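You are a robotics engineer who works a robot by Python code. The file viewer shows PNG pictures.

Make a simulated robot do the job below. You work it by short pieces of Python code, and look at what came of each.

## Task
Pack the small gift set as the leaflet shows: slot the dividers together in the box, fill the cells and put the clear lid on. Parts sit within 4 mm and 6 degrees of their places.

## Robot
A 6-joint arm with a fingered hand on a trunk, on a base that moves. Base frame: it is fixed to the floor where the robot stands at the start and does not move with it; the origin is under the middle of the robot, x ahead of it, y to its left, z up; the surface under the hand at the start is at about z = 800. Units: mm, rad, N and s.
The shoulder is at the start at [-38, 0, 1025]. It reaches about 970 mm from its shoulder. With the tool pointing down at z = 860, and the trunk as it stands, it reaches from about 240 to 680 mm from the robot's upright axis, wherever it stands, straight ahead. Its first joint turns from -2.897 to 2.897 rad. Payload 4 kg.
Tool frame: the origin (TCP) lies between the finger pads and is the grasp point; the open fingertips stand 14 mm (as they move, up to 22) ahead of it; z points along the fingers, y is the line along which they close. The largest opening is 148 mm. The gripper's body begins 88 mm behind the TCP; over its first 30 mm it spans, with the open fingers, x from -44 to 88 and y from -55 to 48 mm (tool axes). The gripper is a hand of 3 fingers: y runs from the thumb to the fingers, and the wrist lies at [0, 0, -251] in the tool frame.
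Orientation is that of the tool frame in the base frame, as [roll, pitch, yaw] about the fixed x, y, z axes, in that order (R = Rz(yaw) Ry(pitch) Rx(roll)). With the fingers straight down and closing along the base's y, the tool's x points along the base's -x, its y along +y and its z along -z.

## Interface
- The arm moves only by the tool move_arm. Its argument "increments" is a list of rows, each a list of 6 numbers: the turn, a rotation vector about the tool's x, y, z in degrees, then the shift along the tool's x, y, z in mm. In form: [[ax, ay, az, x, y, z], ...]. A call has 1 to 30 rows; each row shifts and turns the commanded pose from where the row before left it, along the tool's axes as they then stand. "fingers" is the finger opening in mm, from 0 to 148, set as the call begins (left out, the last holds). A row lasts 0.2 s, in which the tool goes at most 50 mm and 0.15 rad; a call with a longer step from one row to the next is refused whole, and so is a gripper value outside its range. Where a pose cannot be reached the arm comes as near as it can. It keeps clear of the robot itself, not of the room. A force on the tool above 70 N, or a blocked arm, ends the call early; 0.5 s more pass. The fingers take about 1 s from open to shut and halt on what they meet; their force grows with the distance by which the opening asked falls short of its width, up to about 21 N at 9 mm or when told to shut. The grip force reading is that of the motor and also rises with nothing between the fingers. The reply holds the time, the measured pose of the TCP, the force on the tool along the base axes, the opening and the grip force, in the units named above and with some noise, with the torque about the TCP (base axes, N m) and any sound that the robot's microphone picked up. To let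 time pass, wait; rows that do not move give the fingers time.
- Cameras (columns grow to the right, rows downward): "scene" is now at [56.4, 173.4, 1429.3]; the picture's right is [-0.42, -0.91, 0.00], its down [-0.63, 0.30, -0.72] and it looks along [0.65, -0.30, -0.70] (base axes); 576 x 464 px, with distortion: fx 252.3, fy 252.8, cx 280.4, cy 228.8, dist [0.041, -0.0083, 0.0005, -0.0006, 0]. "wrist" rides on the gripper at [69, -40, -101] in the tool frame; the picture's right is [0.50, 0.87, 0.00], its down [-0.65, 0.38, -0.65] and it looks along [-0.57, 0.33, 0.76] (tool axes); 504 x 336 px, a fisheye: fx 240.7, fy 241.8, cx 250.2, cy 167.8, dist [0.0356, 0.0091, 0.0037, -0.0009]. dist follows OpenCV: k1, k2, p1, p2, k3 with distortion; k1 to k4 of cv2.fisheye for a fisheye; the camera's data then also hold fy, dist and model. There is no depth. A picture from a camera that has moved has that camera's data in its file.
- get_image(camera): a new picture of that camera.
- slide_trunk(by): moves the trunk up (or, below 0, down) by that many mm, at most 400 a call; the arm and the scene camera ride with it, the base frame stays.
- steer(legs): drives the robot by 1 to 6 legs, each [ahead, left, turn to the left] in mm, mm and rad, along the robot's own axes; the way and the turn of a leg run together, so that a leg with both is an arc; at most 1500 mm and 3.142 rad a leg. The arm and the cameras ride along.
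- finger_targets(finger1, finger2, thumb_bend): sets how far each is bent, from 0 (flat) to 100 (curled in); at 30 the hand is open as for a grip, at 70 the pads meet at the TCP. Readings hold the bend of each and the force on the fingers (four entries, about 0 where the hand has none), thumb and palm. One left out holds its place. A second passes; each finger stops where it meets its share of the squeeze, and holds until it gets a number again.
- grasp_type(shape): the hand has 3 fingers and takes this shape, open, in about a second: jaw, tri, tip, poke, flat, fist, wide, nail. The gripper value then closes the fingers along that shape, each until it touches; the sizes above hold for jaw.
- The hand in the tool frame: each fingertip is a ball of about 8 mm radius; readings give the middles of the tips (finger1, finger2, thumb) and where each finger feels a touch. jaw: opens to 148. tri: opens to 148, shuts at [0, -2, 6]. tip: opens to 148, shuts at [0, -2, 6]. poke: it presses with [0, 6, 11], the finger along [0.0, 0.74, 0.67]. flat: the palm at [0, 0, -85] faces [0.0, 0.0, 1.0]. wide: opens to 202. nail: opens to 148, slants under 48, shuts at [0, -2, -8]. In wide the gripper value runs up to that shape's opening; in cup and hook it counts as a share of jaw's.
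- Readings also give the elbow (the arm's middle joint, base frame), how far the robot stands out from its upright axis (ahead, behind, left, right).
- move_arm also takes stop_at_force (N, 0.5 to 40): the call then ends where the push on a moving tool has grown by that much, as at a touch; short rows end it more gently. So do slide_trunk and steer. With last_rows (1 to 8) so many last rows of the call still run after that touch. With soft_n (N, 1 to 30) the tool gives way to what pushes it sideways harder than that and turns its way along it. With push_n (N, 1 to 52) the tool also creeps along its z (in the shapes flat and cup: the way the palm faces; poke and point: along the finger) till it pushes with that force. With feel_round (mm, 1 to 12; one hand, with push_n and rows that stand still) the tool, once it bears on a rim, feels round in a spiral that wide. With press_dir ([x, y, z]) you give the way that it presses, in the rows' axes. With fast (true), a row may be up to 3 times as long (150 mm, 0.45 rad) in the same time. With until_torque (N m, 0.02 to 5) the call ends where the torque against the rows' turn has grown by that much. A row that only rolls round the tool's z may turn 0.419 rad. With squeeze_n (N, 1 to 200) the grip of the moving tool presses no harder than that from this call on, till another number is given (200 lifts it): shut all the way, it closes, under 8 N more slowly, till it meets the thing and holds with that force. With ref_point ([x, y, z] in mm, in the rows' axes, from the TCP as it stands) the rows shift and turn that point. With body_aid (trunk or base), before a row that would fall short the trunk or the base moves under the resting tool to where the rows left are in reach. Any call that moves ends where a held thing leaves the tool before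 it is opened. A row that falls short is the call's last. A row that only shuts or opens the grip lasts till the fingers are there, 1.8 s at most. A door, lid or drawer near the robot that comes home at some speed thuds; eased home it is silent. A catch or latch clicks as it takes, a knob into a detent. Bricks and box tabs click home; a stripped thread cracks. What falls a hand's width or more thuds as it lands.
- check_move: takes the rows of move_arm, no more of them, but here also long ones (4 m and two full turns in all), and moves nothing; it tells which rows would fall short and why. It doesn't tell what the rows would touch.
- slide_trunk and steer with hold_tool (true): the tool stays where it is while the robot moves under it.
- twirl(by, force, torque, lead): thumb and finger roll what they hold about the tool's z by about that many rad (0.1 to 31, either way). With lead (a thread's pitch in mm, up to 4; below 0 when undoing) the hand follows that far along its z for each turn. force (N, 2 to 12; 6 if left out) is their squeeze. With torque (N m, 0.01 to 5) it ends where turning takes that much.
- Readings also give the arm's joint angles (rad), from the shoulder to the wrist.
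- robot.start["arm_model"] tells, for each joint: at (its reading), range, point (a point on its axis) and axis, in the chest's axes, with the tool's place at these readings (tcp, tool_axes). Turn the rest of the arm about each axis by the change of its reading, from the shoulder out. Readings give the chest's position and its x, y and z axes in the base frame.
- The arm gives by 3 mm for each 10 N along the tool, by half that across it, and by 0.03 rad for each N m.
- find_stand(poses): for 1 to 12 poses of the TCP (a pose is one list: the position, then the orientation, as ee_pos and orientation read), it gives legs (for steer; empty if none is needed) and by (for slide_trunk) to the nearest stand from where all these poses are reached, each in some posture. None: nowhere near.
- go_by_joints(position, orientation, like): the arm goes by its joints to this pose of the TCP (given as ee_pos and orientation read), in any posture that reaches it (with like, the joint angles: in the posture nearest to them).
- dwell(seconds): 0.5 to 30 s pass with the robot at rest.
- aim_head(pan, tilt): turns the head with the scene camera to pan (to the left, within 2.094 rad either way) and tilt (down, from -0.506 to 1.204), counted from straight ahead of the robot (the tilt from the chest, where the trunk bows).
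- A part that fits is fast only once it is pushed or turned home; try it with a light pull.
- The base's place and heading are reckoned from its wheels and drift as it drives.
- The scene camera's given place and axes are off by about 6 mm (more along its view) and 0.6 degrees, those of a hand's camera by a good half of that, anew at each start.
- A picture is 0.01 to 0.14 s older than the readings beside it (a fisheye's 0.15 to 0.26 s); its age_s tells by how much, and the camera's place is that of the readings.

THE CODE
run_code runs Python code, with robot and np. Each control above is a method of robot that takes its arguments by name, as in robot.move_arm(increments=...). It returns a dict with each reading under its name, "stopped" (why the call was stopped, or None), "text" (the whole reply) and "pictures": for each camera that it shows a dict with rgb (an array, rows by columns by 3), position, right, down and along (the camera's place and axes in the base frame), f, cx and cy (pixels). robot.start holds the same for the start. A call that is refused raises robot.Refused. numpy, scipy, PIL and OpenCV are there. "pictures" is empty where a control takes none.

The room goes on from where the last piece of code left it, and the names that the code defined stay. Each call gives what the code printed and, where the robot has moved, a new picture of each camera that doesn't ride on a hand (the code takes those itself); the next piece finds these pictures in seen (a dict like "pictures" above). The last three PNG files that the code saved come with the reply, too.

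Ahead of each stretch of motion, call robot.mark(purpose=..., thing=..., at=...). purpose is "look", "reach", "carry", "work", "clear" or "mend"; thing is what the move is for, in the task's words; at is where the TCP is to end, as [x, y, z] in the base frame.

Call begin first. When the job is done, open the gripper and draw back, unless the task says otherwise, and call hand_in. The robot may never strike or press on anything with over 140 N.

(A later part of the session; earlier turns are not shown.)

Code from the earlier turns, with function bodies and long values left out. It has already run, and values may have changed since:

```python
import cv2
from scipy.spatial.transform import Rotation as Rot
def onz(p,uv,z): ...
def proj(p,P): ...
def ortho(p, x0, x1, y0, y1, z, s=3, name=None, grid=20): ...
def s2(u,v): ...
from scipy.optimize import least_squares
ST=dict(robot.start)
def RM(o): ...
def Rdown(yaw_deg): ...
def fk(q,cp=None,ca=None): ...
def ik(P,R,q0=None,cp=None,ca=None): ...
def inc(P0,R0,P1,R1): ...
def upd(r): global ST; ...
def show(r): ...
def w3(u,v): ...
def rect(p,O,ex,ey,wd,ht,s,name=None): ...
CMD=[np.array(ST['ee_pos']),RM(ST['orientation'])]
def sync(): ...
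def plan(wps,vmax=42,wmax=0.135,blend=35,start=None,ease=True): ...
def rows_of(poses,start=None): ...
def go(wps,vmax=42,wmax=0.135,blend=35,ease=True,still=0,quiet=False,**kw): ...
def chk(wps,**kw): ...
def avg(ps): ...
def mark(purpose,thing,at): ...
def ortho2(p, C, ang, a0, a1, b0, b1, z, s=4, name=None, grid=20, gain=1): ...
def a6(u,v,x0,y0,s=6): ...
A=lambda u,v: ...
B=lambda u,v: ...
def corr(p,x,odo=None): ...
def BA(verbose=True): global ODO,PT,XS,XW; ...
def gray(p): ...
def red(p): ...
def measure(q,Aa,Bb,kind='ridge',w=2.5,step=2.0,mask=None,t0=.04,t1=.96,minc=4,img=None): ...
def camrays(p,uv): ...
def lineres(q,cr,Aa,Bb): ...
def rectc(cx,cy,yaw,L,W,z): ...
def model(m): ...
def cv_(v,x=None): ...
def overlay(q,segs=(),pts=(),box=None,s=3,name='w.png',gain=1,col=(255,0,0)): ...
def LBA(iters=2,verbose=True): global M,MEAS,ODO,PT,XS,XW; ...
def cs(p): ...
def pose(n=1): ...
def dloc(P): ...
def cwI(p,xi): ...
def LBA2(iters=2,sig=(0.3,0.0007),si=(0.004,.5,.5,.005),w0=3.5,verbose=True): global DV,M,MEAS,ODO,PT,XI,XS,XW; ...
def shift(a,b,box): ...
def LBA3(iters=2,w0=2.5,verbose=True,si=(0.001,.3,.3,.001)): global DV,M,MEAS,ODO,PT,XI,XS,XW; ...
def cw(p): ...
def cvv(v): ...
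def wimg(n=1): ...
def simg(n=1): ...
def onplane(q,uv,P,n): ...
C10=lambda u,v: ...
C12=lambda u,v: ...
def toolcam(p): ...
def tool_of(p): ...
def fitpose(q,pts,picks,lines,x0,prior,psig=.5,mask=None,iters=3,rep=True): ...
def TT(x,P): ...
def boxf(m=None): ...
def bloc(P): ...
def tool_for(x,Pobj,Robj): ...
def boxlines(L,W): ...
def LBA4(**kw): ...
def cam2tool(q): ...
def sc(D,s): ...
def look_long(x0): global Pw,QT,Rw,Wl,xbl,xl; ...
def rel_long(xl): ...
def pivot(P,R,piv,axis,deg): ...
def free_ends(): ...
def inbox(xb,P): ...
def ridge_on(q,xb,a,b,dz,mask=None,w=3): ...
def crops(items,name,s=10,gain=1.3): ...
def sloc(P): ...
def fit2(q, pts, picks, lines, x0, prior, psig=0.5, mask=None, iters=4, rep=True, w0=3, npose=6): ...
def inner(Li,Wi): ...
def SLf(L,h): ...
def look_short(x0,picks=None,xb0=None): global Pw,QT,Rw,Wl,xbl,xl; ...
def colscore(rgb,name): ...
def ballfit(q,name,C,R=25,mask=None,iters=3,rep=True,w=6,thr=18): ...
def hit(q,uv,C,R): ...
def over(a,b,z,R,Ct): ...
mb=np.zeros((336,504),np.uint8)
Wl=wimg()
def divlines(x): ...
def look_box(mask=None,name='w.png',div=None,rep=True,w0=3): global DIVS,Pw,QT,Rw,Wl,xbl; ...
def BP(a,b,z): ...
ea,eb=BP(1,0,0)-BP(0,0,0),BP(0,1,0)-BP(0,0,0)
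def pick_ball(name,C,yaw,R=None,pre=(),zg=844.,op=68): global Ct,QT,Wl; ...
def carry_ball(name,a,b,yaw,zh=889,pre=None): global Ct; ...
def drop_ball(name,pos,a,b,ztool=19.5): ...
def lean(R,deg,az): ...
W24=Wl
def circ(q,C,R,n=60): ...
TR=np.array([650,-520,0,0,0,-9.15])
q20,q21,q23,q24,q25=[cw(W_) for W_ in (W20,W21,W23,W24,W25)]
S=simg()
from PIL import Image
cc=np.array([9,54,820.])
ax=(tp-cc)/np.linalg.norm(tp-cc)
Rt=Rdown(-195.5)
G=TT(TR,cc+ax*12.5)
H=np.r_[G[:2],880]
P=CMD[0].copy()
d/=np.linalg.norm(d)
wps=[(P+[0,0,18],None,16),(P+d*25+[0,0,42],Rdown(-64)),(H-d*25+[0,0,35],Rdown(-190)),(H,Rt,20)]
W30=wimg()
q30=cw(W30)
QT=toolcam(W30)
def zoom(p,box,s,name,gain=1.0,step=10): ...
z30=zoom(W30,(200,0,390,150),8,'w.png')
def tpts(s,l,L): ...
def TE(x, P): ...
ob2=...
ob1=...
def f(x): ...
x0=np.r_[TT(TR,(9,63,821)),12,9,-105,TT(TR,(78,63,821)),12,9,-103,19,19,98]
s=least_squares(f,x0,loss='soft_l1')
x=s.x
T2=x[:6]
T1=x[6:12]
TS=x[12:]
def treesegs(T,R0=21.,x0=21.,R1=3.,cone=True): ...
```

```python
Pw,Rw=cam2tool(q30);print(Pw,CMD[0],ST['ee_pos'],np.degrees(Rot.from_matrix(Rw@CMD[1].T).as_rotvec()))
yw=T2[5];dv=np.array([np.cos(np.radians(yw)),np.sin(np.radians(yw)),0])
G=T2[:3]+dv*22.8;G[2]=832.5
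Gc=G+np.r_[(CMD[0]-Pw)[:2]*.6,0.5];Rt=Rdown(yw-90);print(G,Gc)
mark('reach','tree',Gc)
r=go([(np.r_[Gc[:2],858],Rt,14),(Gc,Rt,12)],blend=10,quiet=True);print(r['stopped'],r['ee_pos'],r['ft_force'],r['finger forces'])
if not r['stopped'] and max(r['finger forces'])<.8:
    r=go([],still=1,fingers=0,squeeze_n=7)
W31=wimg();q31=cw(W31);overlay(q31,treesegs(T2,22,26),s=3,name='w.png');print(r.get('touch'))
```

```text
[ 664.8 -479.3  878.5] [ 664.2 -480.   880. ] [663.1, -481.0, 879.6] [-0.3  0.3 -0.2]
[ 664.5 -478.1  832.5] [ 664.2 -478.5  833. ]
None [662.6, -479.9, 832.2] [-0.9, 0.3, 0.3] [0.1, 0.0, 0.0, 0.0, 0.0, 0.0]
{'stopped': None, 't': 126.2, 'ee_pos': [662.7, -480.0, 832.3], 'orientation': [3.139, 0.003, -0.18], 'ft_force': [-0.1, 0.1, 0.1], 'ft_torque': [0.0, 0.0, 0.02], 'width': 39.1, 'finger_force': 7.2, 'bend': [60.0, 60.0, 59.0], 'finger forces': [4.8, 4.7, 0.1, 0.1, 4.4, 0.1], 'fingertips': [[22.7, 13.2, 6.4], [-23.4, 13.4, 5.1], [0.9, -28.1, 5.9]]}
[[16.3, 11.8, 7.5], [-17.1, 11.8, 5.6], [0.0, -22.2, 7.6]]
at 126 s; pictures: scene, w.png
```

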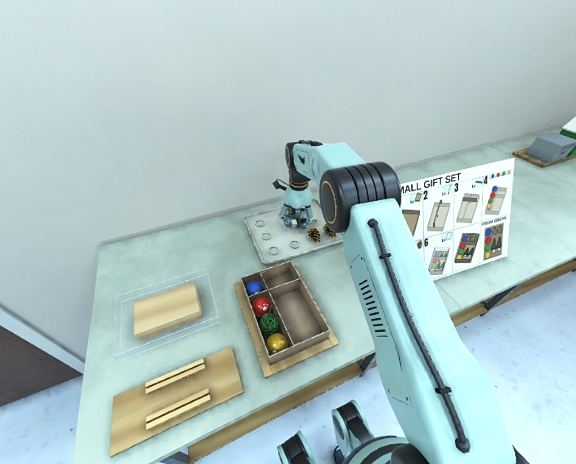

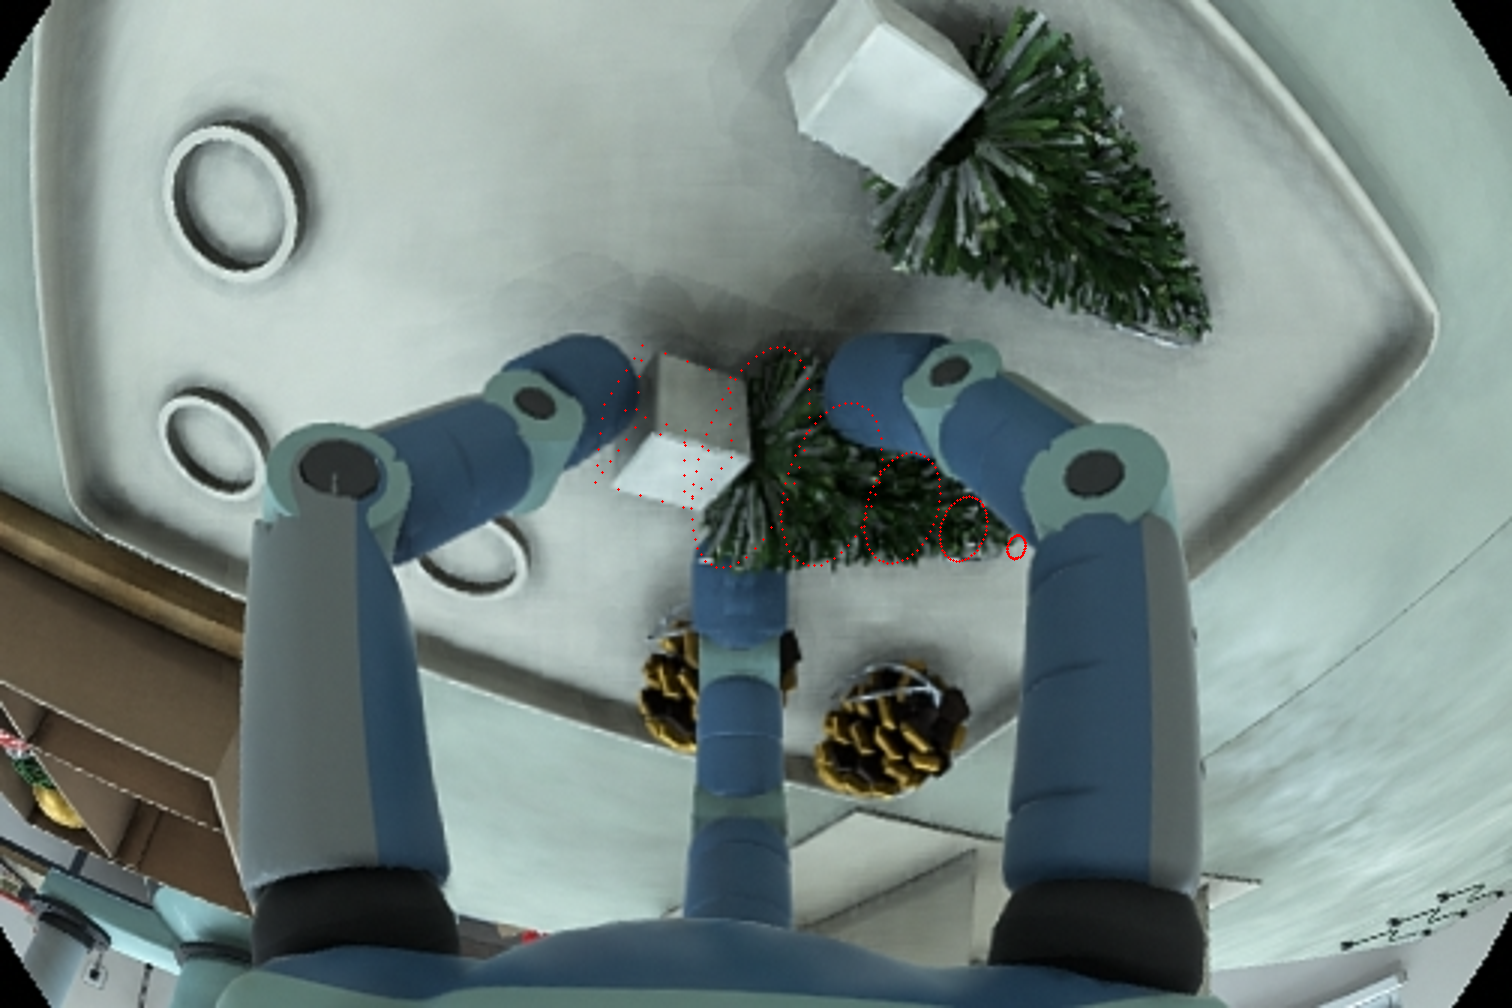

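```python
def treefit(q,pk,x0,sig=None):
    D=tpts(*TS);x0=np.array(x0,float)
    def f(x):
        r_=(proj(q,TE(x,[D[k] for k in pk]))-np.array(list(pk.values()))).ravel()/.5
        return np.r_[r_,(x-x0)/np.array(sig if sig is not None else [5,5,5,10,10,10])]
    s=least_squares(f,x0,loss='soft_l1');print('fit',s.x.round(1),'res',(s.fun[:-6]*.5).round(1));return s.x
def comp(P,R,x): # pose x given in frame (P,R) -> outer frame
    return np.r_[P+R@x[:3],Rot.from_matrix(R@Rot.from_euler('xyz',x[3:],degrees=True).as_matrix()).as_euler('xyz',degrees=True)]
def rel_to(P,R,x): return comp(-R.T@P,R.T,x)
def inboxpose(xb,x): return rel_to(xb[:3],Rot.from_rotvec(np.radians(xb[3:6])).as_matrix(),x)
Pw,Rw=cam2tool(q31)
T2g=treefit(q31,{'ELb':w3(661,353),'ILb':w3(745,377),'ILt':w3(750,458),'ELt':w3(657,432),'ERt':w3(612,486),'IRt':w3(703,509)},T2,[4,4,.7,3,1.5,1.5])
Tt=rel_to(Pw,Rw,T2g);print('in tool',Tt,TE(Tt,(105,0,0)))
# also refine the far tree with this view
ob1.append((q31,{'ERt':w3(801,133),'IRt':w3(899,187),'ILt':w3(987,96),'ELt':w3(882,22),'ERb':w3(786,73),'tip':w3(1208,337)}))
print(treefit(q31,ob1[-1][1],T1,[4,4,.7,3,1.5,3]),T1)
Rp=Rdown(-99.15);Ph=over(-80,-51,893,Rp,Tt[:3])
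mark('carry','tree',np.r_[Ph[:2],874])
P=CMD[0].copy();d=Ph-P;d[2]=0;d/=np.linalg.norm(d)
wps=[(P+[0,0,22],None,11),(np.r_[P[:2]+10*d[:2],905],None,28),(np.r_[Ph[:2]-15*d[:2],918],Rp),(Ph,Rp,14)]
r=go(wps,blend=30,still=2)
q32=look_box(mask=mb);W32=Wl
Image.fromarray(Wl['rgb']).resize((1512,1008),Image.LANCZOS).save('w2.png')
```

```text
fit [ 668.5 -459.   825.6   13.8   11.5  -99.5] res [-0.7 -1.3  0.2  0.6  0.3  0.4 -0.2 -0.2  0.9  0.2 -0.4 -0.1]
in tool [   0.5  -20.6    5.9 -166.2  -11.8   89.2] [ 2.  82.2 27.3]
fit [ 737.2 -467.8  825.8   12.6   11.6 -100.7] res [-0.6 -1.1  0.5  0.4 -0.4 -0.1  0.4  0.2  0.   0.2  0.  -0.1]
[ 737.2 -467.8  825.8   12.6   11.6 -100.7] [ 736.9 -467.5  825.7   10.1   11.7 -100.5]
{'stopped': None, 't': 130.7, 'ee_pos': [350.6, -303.4, 891.4], 'orientation': [-3.139, 0.001, 1.404], 'ft_force': [-0.1, -0.3, 0.7], 'ft_torque': [-0.01, 0.0, -0.01], 'width': 39.2, 'finger_force': 7.2, 'bend': [60.0, 60.0, 59.0], 'finger forces': [5.2, 5.1, 0.1, 0.0, 4.7, 0.0], 'fingertips': [[22.3, 12.9, 6.2], [-23.4, 13.4, 5.1], [0.2, -26.1, 6.6]]}
pose [416.5, -263.77, 853.75, 0.01, 0.06, -9.29, 19.06, 1.25, 46.58, -0.52] sd [0.09, 0.14, 0.21, 0.15, 0.13, 0.1, 0.13, 0.11, 0.19, 0.25]
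   [(0, 64, -0.0, 0.05), (1, 59, 0.0, 0.11), (2, 22, -0.16, 0.54), (3, 63, 0.0, 0.09), (4, 97, 0.0, 0.06), (5, 94, -0.0, 0.06), (6, 17, 0.09, 0.04), (7, 17, -0.0, 0.06), (8, 50, -0.09, 0.08), (9, 43, 0.09, 0.09)]
tool in box [-58.7 -52.   37.5] cmd in box [-59.1 -51.7  39.2] dividers [19.1  1.2 46.6 -0.5]
at 131 s; pictures: scene, w.png, w2.png
```

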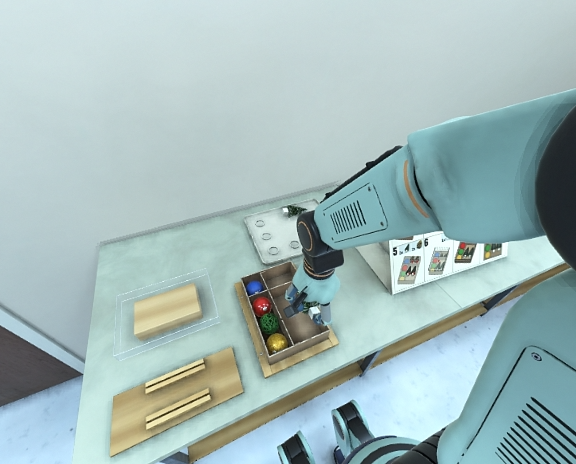

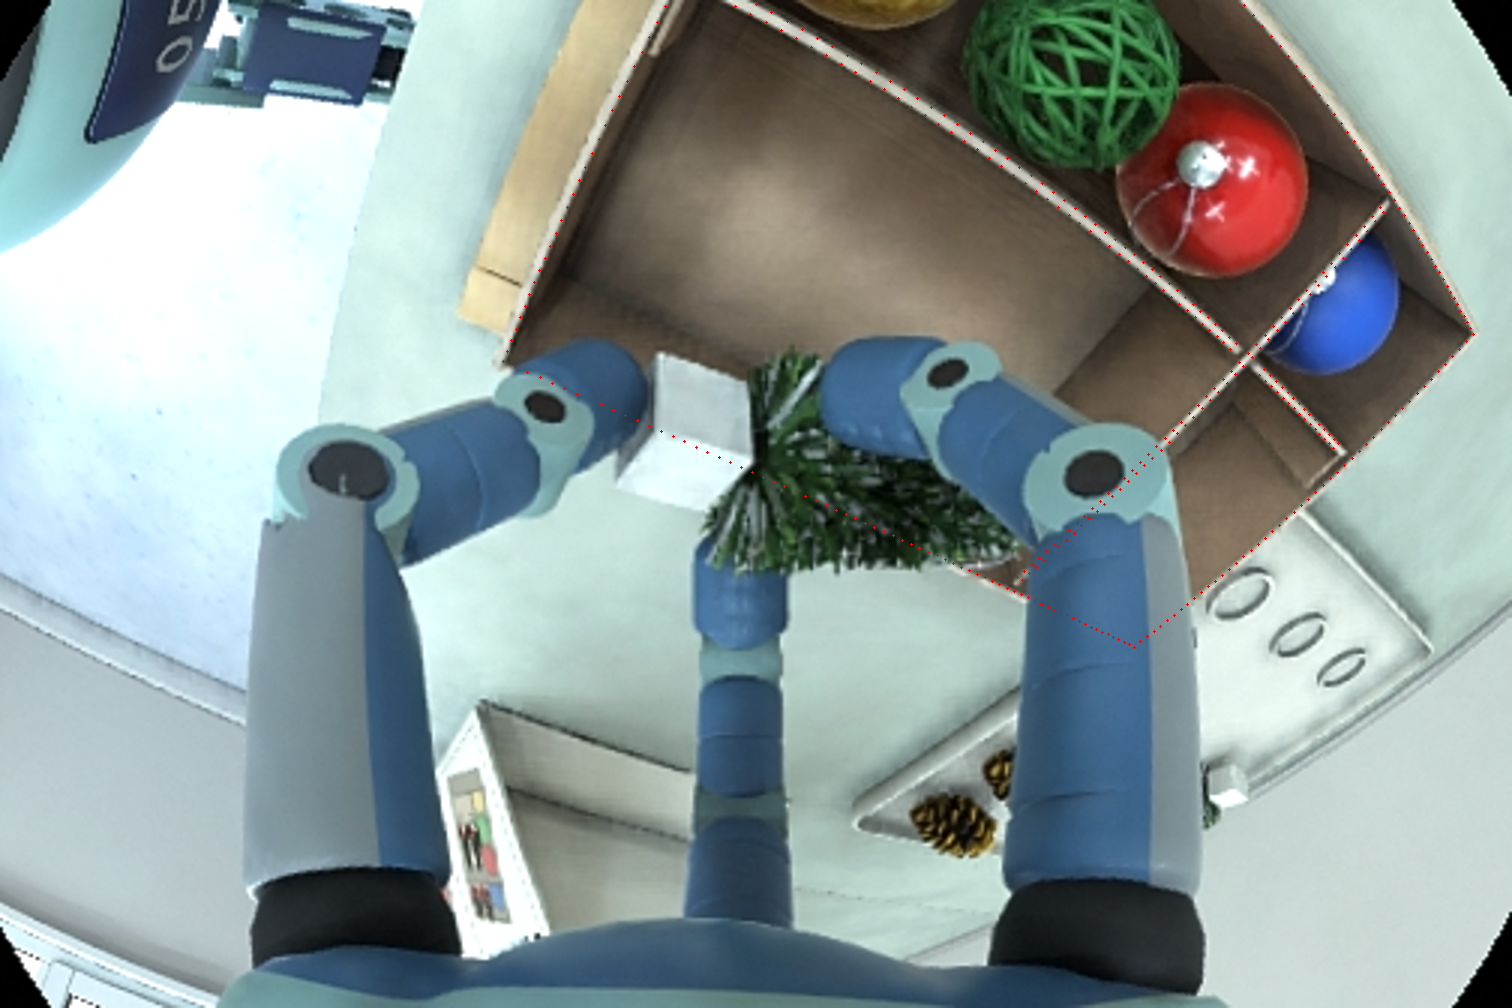

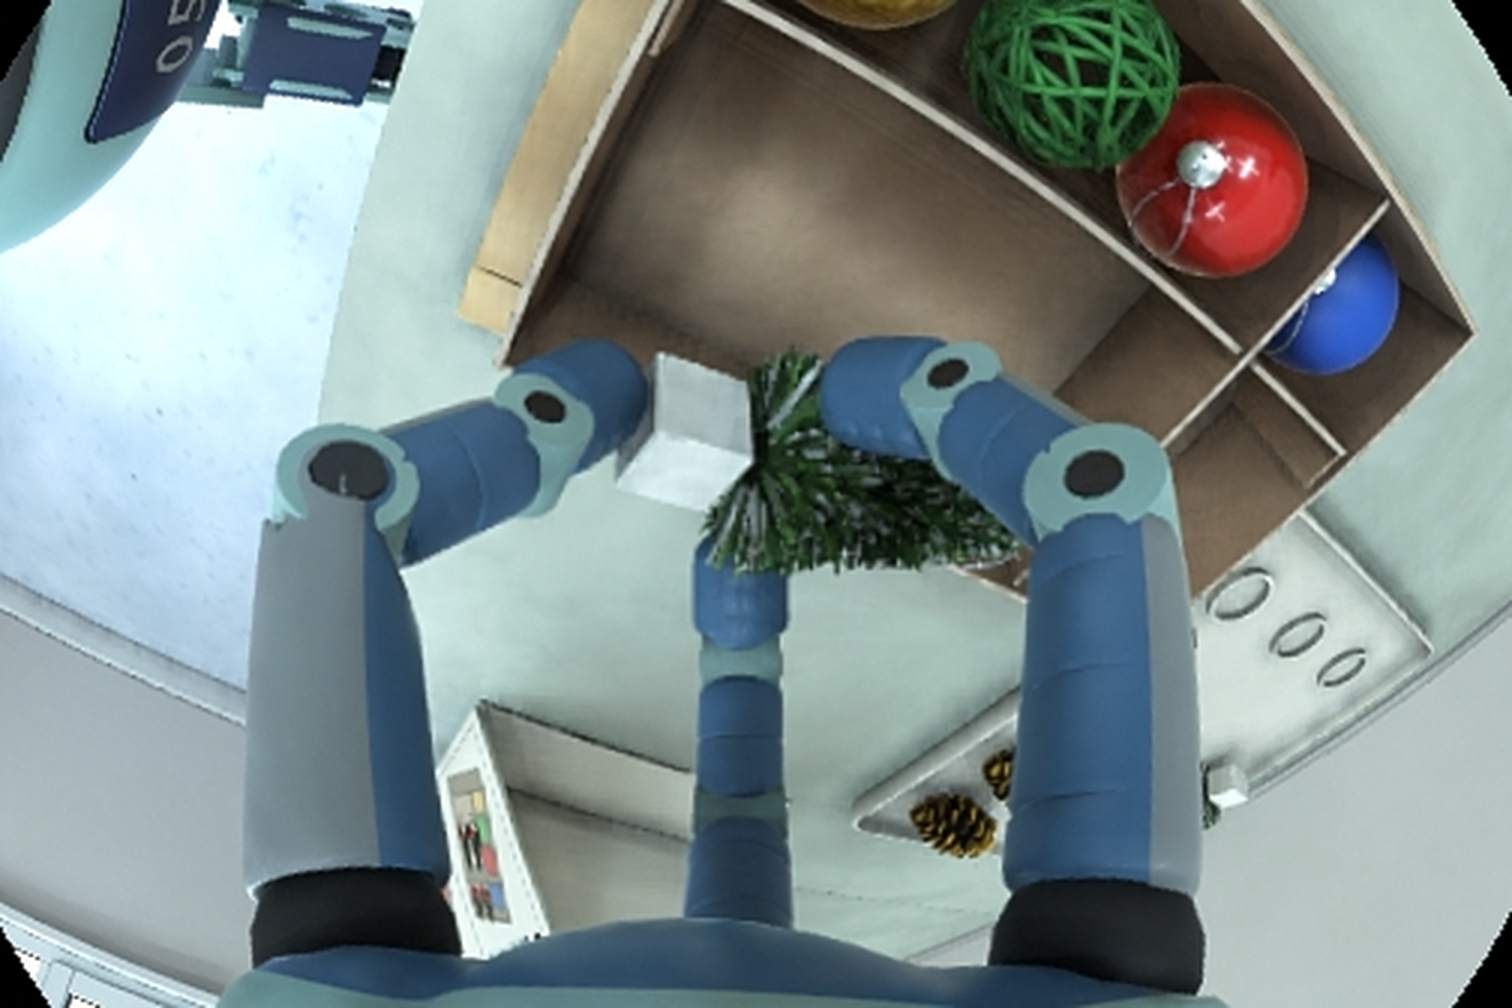

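```python
Tt=treefit(QT,{'ELb':w3(658,353),'ILb':w3(748,380),'ILt':w3(752,461),'ELt':w3(655,430),'ERt':w3(617,485),'IRt':w3(703,510)},Tt,[2,2,1,3,1.5,1.5])
Tb=inboxpose(xbl,comp(Pw,Rw,Tt));print('tree in box',Tb,TE(Tb,[(26,0,0),(105,0,0)]))
def lower_and_drop(name,da,db,dyaw=0,ztool=19.5,op=9):
    dz=ztool-inbox(xbl,Pw)[2]
    R=Rot.from_euler('z',dyaw,degrees=True).as_matrix()@CMD[1]
    P1=CMD[0]+da*ea+db*eb+[0,0,-3];P2=np.r_[P1[:2],CMD[0][2]+dz]
    mark('carry',name,P2)
    r=go([(P1,R,4),(P2,R,4)],ease=False,blend=0,quiet=True);print(r['stopped'],r['ee_pos'],r['ft_force'],r['finger forces'])
    return r
ring=TE(Tb,(26,0,0))
r=lower_and_drop('tree',-80-Tb[0],-50.5-ring[1],dyaw=-Tb[5]*.7)
if not r['stopped'] and np.linalg.norm(r['ft_force'])<1.6:
    mark('clear','tree',CMD[0])
    r=go([],still=4,fingers=round(r['width']+11))
q33=look_box(mask=mb);W33=Wl
Image.fromarray(Wl['rgb']).resize((1512,1008),Image.LANCZOS).save('w2.png')
```

```text
fit [   0.3  -20.3    6.1 -166.2  -10.4   88.5] res [ 0.7 -1.  -0.2  0.1 -0.3 -0.4  0.3  0.4 -0.5  0.6  0.1 -0. ]
tree in box [-79.1 -51.6  31.3  13.9  10.4   1.3] [[-53.5 -51.   26.6]
 [ 24.2 -49.3  12.4]]
None [348.9, -304.5, 873.3] [0.1, 0.0, 0.2] [5.2, 5.2, 0.0, 0.0, 4.7, 0.1]
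{'stopped': None, 't': 133.6, 'ee_pos': [349.0, -304.6, 873.5], 'orientation': [-3.141, 0.0, 1.391], 'ft_force': [-0.3, 0.1, -0.8], 'ft_torque': [-0.01, -0.01, 0.0], 'width': 50.7, 'finger_force': 0.1, 'bend': [56.0, 57.0, 56.0], 'finger forces': [0.0, 0.0, 0.0, 0.0, 0.1, 0.0], 'fingertips': [[28.9, 16.9, 6.7], [-28.6, 17.1, 6.5], [-0.8, -32.6, 5.3]]}
pose [417.62, -262.53, 852.53, 0.03, 0.27, -9.15, 19.14, 1.17, 46.49, -0.45] sd [0.08, 0.13, 0.13, 0.15, 0.1, 0.1, 0.13, 0.11, 0.18, 0.29]
   [(0, 62, 0.0, 0.05), (1, 63, 0.01, 0.08), (2, 31, -0.0, 0.15), (3, 61, -0.0, 0.13), (4, 109, 0.0, 0.06), (5, 106, 0.0, 0.06), (6, 17, 0.09, 0.04), (7, 17, -0.0, 0.04), (8, 51, -0.09, 0.04), (9, 48, 0.09, 0.15)]
tool in box [-60.2 -51.2  19.7] cmd in box [-61.1 -52.5  22.2] dividers [19.1  1.2 46.5 -0.5]
at 134 s; pictures: scene, w.png, w2.png
```

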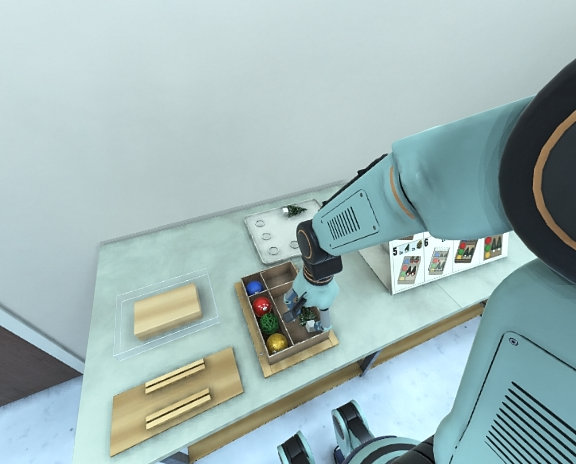

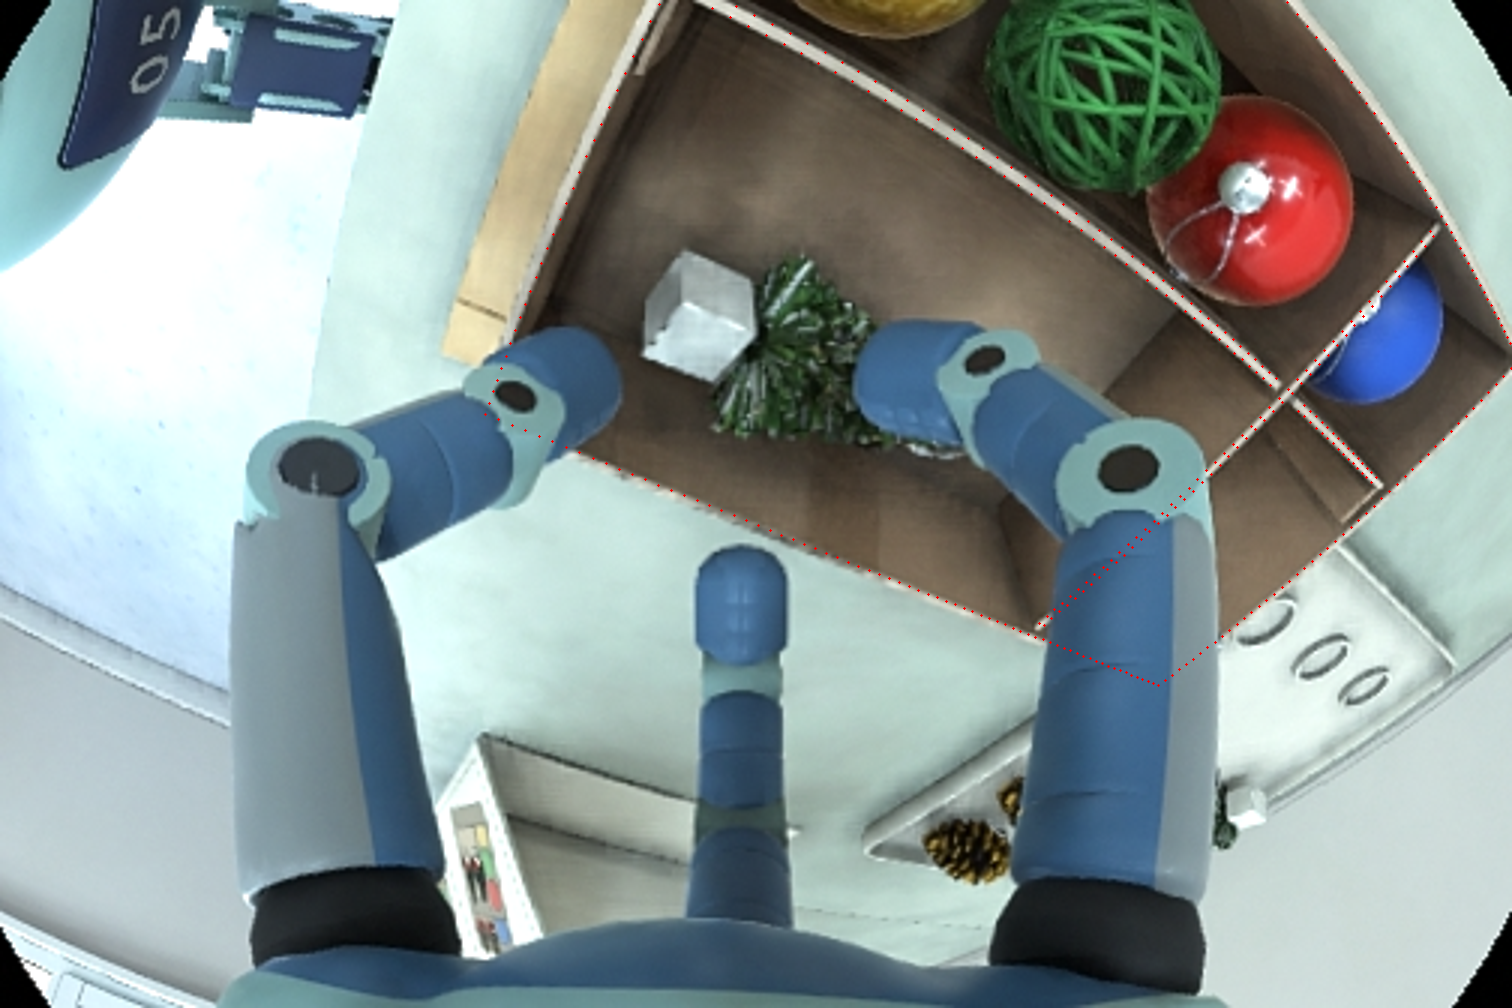

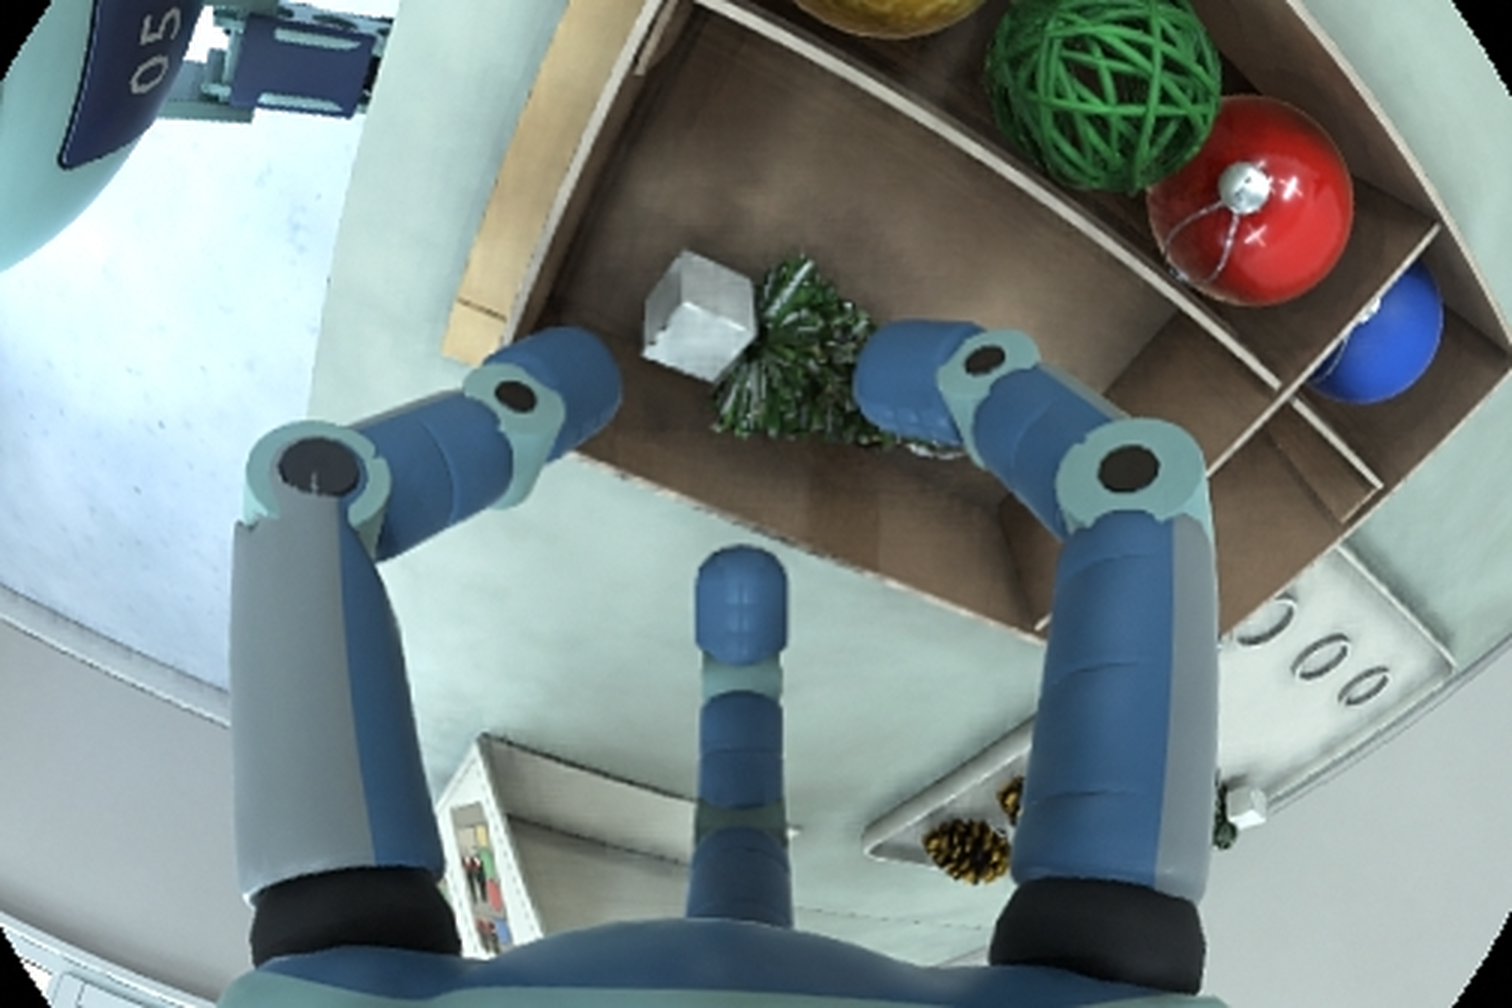

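```python
def camin(q,xb):
    R=Rot.from_rotvec(np.radians(xb[3:6])).as_matrix();q=dict(q);q['position']=R.T@(np.array(q['position'])-xb[:3])
    for k in ('right','down','along'): q[k]=R.T@np.array(q[k])
    return q
qb33=camin(q33,xbl)
pk={'ELb':w3(688,249),'ILb':w3(752,281),'ILt':w3(758,335),'ELt':w3(680,304),'ERt':w3(642,356),'IRt':w3(714,381),'ERb':w3(646,298)}
TA=treefit(qb33,pk,[-80,-51,-26,13,11.5,0],[5,5,3,10,.7,5]);print(TE(TA,[(26,0,0),(105,0,0)]))
overlay(qb33,treesegs(TA,22,26)+[((-107.5,-73.5,-52),(46,-73.5,-52)),((-107.5,-73.5,-52),(-107.5,15,-52)),((45.5,-73.5,-52),(45.5,17,-52)),((-107.5,15,-52),(45.5,18,-52))],box=(170,0,400,200),s=6,name='w.png',gain=1.5)
```

```text
fit [-81.5 -46.4 -26.7  14.6  11.5  -3.1] res [-0.8 -0.4  0.2 -0.7 -0.8  0.1  1.   0.1  0.3 -0.  -0.8  0.4  0.5  0.4]
[[-56.  -47.8 -31.8]
 [ 21.3 -51.9 -47.5]]
at 134 s; pictures: w.png
```

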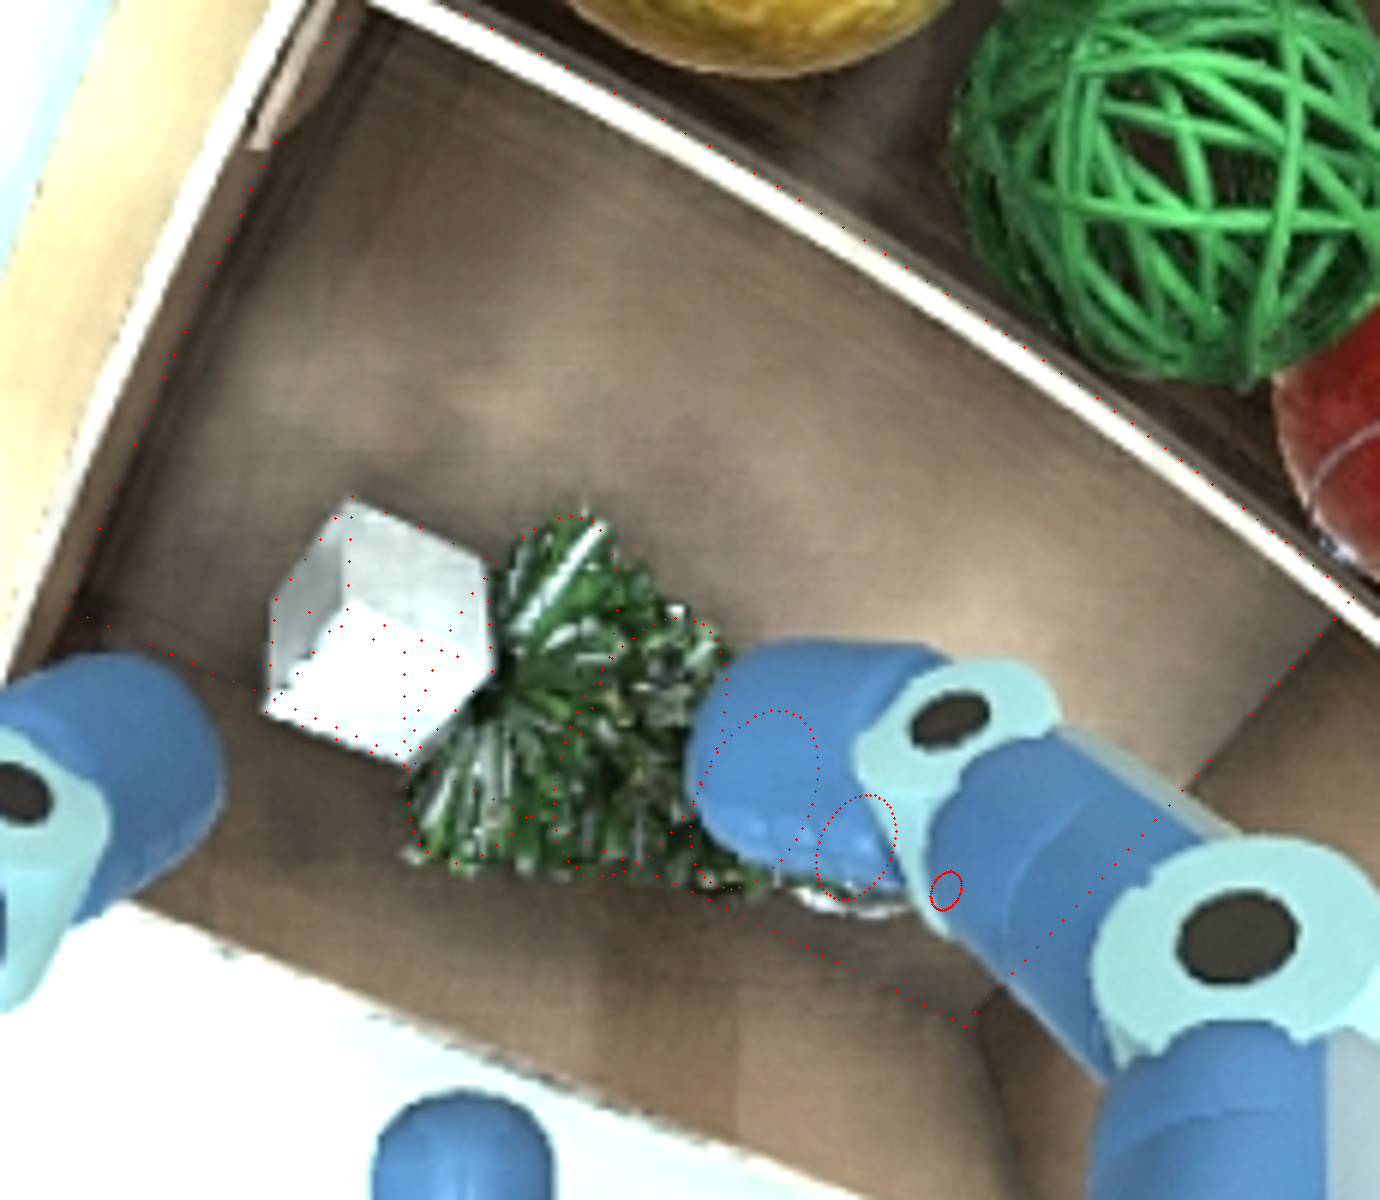

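```python
T1=np.array([737.1,-467.7,825.8,12.5,11.6,-100.7])
yw=T1[5];dv=np.array([np.cos(np.radians(yw)),np.sin(np.radians(yw)),0])
Cg=T1[:3]+dv*22.0;Cg[2]=818.6  # axis height at the finger station
for dg in (4,6,8,10,12):
    R=lean(Rdown(yw-90),dg,yw+90);G=Cg-R[:,2]*13.5
    print(dg,G,[ (np.round(ik(G-R[:,2]*dz,R,[.2,.8,0,1.2,0,1.,1.6])[0][[1,3,5]],2).tolist(),round(ik(G-R[:,2]*dz,R,[.2,.8,0,1.2,0,1.,1.6])[1],1)) for dz in (0,30,60)])
R=lean(Rdown(yw-90),8,yw+90);G=Cg-R[:,2]*13.5
P=CMD[0].copy();H=G-R[:,2]*42;d=H-P;d[2]=0;d/=np.linalg.norm(d)
wps=[(P+[0,0,16],None,16),(P+d*25+[0,0,36],Rdown(-103)),(H-d*25+[0,0,30],R),(H,R,20),(G,R,14)]
chk(wps)
```

```text
4 [ 732.1 -489.1  832.1] [([1.21, 0.21, 1.47], np.float64(2.1)), ([1.16, 0.21, 1.51], np.float64(2.8)), ([1.12, 0.21, 1.54], np.float64(4.5))]
6 [ 731.6 -489.1  832. ] [([1.08, 0.48, 1.3], np.float64(0.0)), ([1.04, 0.48, 1.34], np.float64(0.0)), ([1.01, 0.45, 1.39], np.float64(0.0))]
8 [ 731.2 -489.   832. ] [([1.01, 0.63, 1.19], np.float64(0.0)), ([0.96, 0.64, 1.22], np.float64(0.0)), ([0.92, 0.64, 1.26], np.float64(0.0))]
10 [ 730.7 -488.9  831.9] [([0.96, 0.73, 1.09], np.float64(0.0)), ([0.9, 0.76, 1.13], np.float64(0.0)), ([0.86, 0.77, 1.16], np.float64(0.0))]
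12 [ 730.3 -488.8  831.8] [([0.92, 0.82, 1.01], np.float64(0.0)), ([0.86, 0.85, 1.04], np.float64(0.0)), ([0.81, 0.87, 1.08], np.float64(0.0))]
20 every row is in reach
fingertips at the last pose, as now bent (base frame): [[756.0, -513.0, 830.0], [701.0, -503.0, 822.0], [738.0, -459.0, 826.0]]
at 134 s; pictures: scene
```

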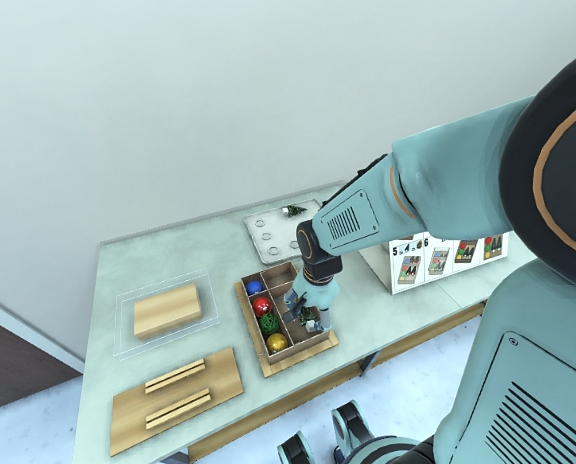

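```python
for uv in [(100,552),(450,590),(900,612),(1300,603)]: print(inbox(TR,onz(q24,w3(*uv),797)[0]))
qs_=cs(S)
for uv in [(310,735),(600,663),(850,602)]: print(inbox(TR,onz(qs_,w3(*uv),797)[0]))
print('camera at grasp',inbox(TR,G+R@np.array([69,-40,-101])),'hover',inbox(TR,H+R@np.array([69,-40,-101])),'body x=88',inbox(TR,G+R@np.array([88,-50,-103])))
```

```text
[ 173.8 -107.5  797. ]
[178.3  58.7 797. ]
[179.4 213.2 797. ]
[173.9 385.4 797. ]
[180.4 666.  797. ]
[176.3 353.7 797. ]
[168.5  23.3 797. ]
camera at grasp [130.5  82.1 941.6] hover [124.7  82.2 983.2] body x=88 [149.3  91.6 946.2]
at 134 s; pictures: none, as the robot has not moved
```

```python
Gc=G+[0,0,.8]
mark('reach','tree',Gc)
wps=[(P+[0,0,16],None,16),(P+d*25+[0,0,36],Rdown(-103)),(H-d*25+[0,0,26],R),(H,R,22),(Gc,R,13)]
r=go(wps,blend=30,fingers=60,quiet=True);print(r['stopped'],r['ee_pos'],r['ft_force'],r['finger forces'],r['joint angles'])
Wt=wimg();overlay(cw(Wt),treesegs(T1,22,26),s=3,name='w.png')
```

```text
None [730.2, -491.4, 833.9] [0.5, -0.4, 0.8] [0.0, 0.1, 0.0, 0.0, 0.0, 0.0] [0.215, 1.005, 0.0, 0.628, 0.058, 1.189, 1.417]
at 138 s; pictures: scene, w.png
```

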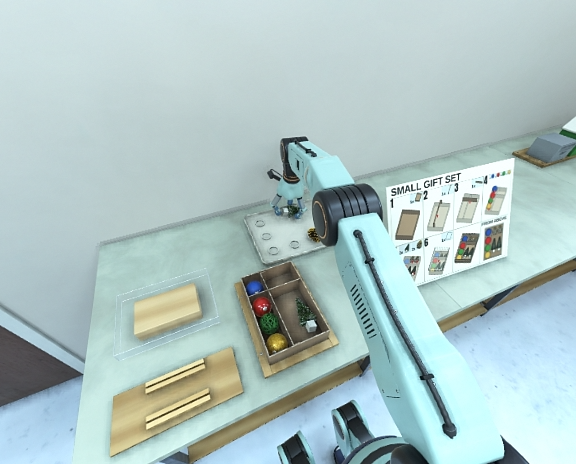

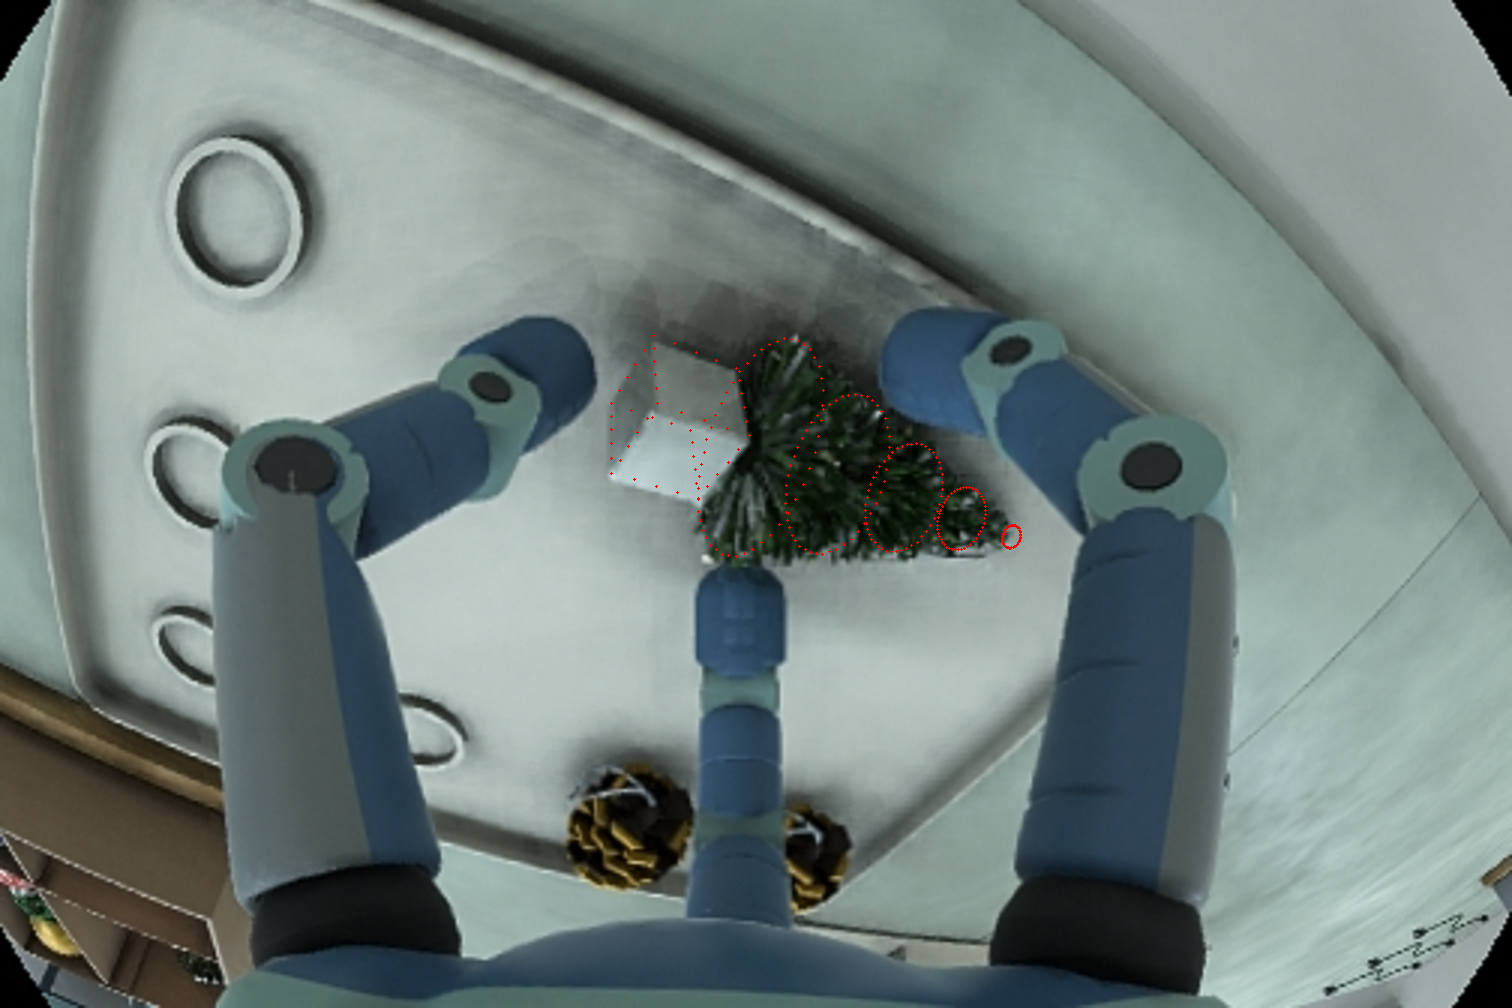

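```python
r=go([],still=1,fingers=0,squeeze_n=7);print(r.get('touch'))
W34=wimg();q34=cw(W34);Pw,Rw=cam2tool(q34);QT=toolcam(W34)
Tt2=rel_to(Pw,Rw,T1);print(Tt2)
overlay(q34,treesegs(T1,22,26,cone=False),box=(180,90,370,210),s=8,name='w.png')
```

```text
{'stopped': None, 't': 139.4, 'ee_pos': [730.1, -491.6, 833.9], 'orientation': [3.137, -0.14, -0.192], 'ft_force': [-0.8, 0.1, 0.6], 'ft_torque': [0.01, 0.01, 0.01], 'width': 39.8, 'finger_force': 5.7, 'bend': [60.0, 60.0, 58.0], 'finger forces': [2.6, 2.0, 0.0, 0.0, 1.7, 0.0], 'fingertips': [[23.5, 12.5, 6.2], [-24.1, 13.1, 6.0], [-0.3, -29.3, 4.5]]}
[[16.9, 11.9, 6.9], [-18.8, 12.1, 8.0], [0.0, -22.0, 7.9]]
[   1.8  -22.7    7.7 -175.6  -11.9   91.3]
at 139 s; pictures: scene, w.png
```

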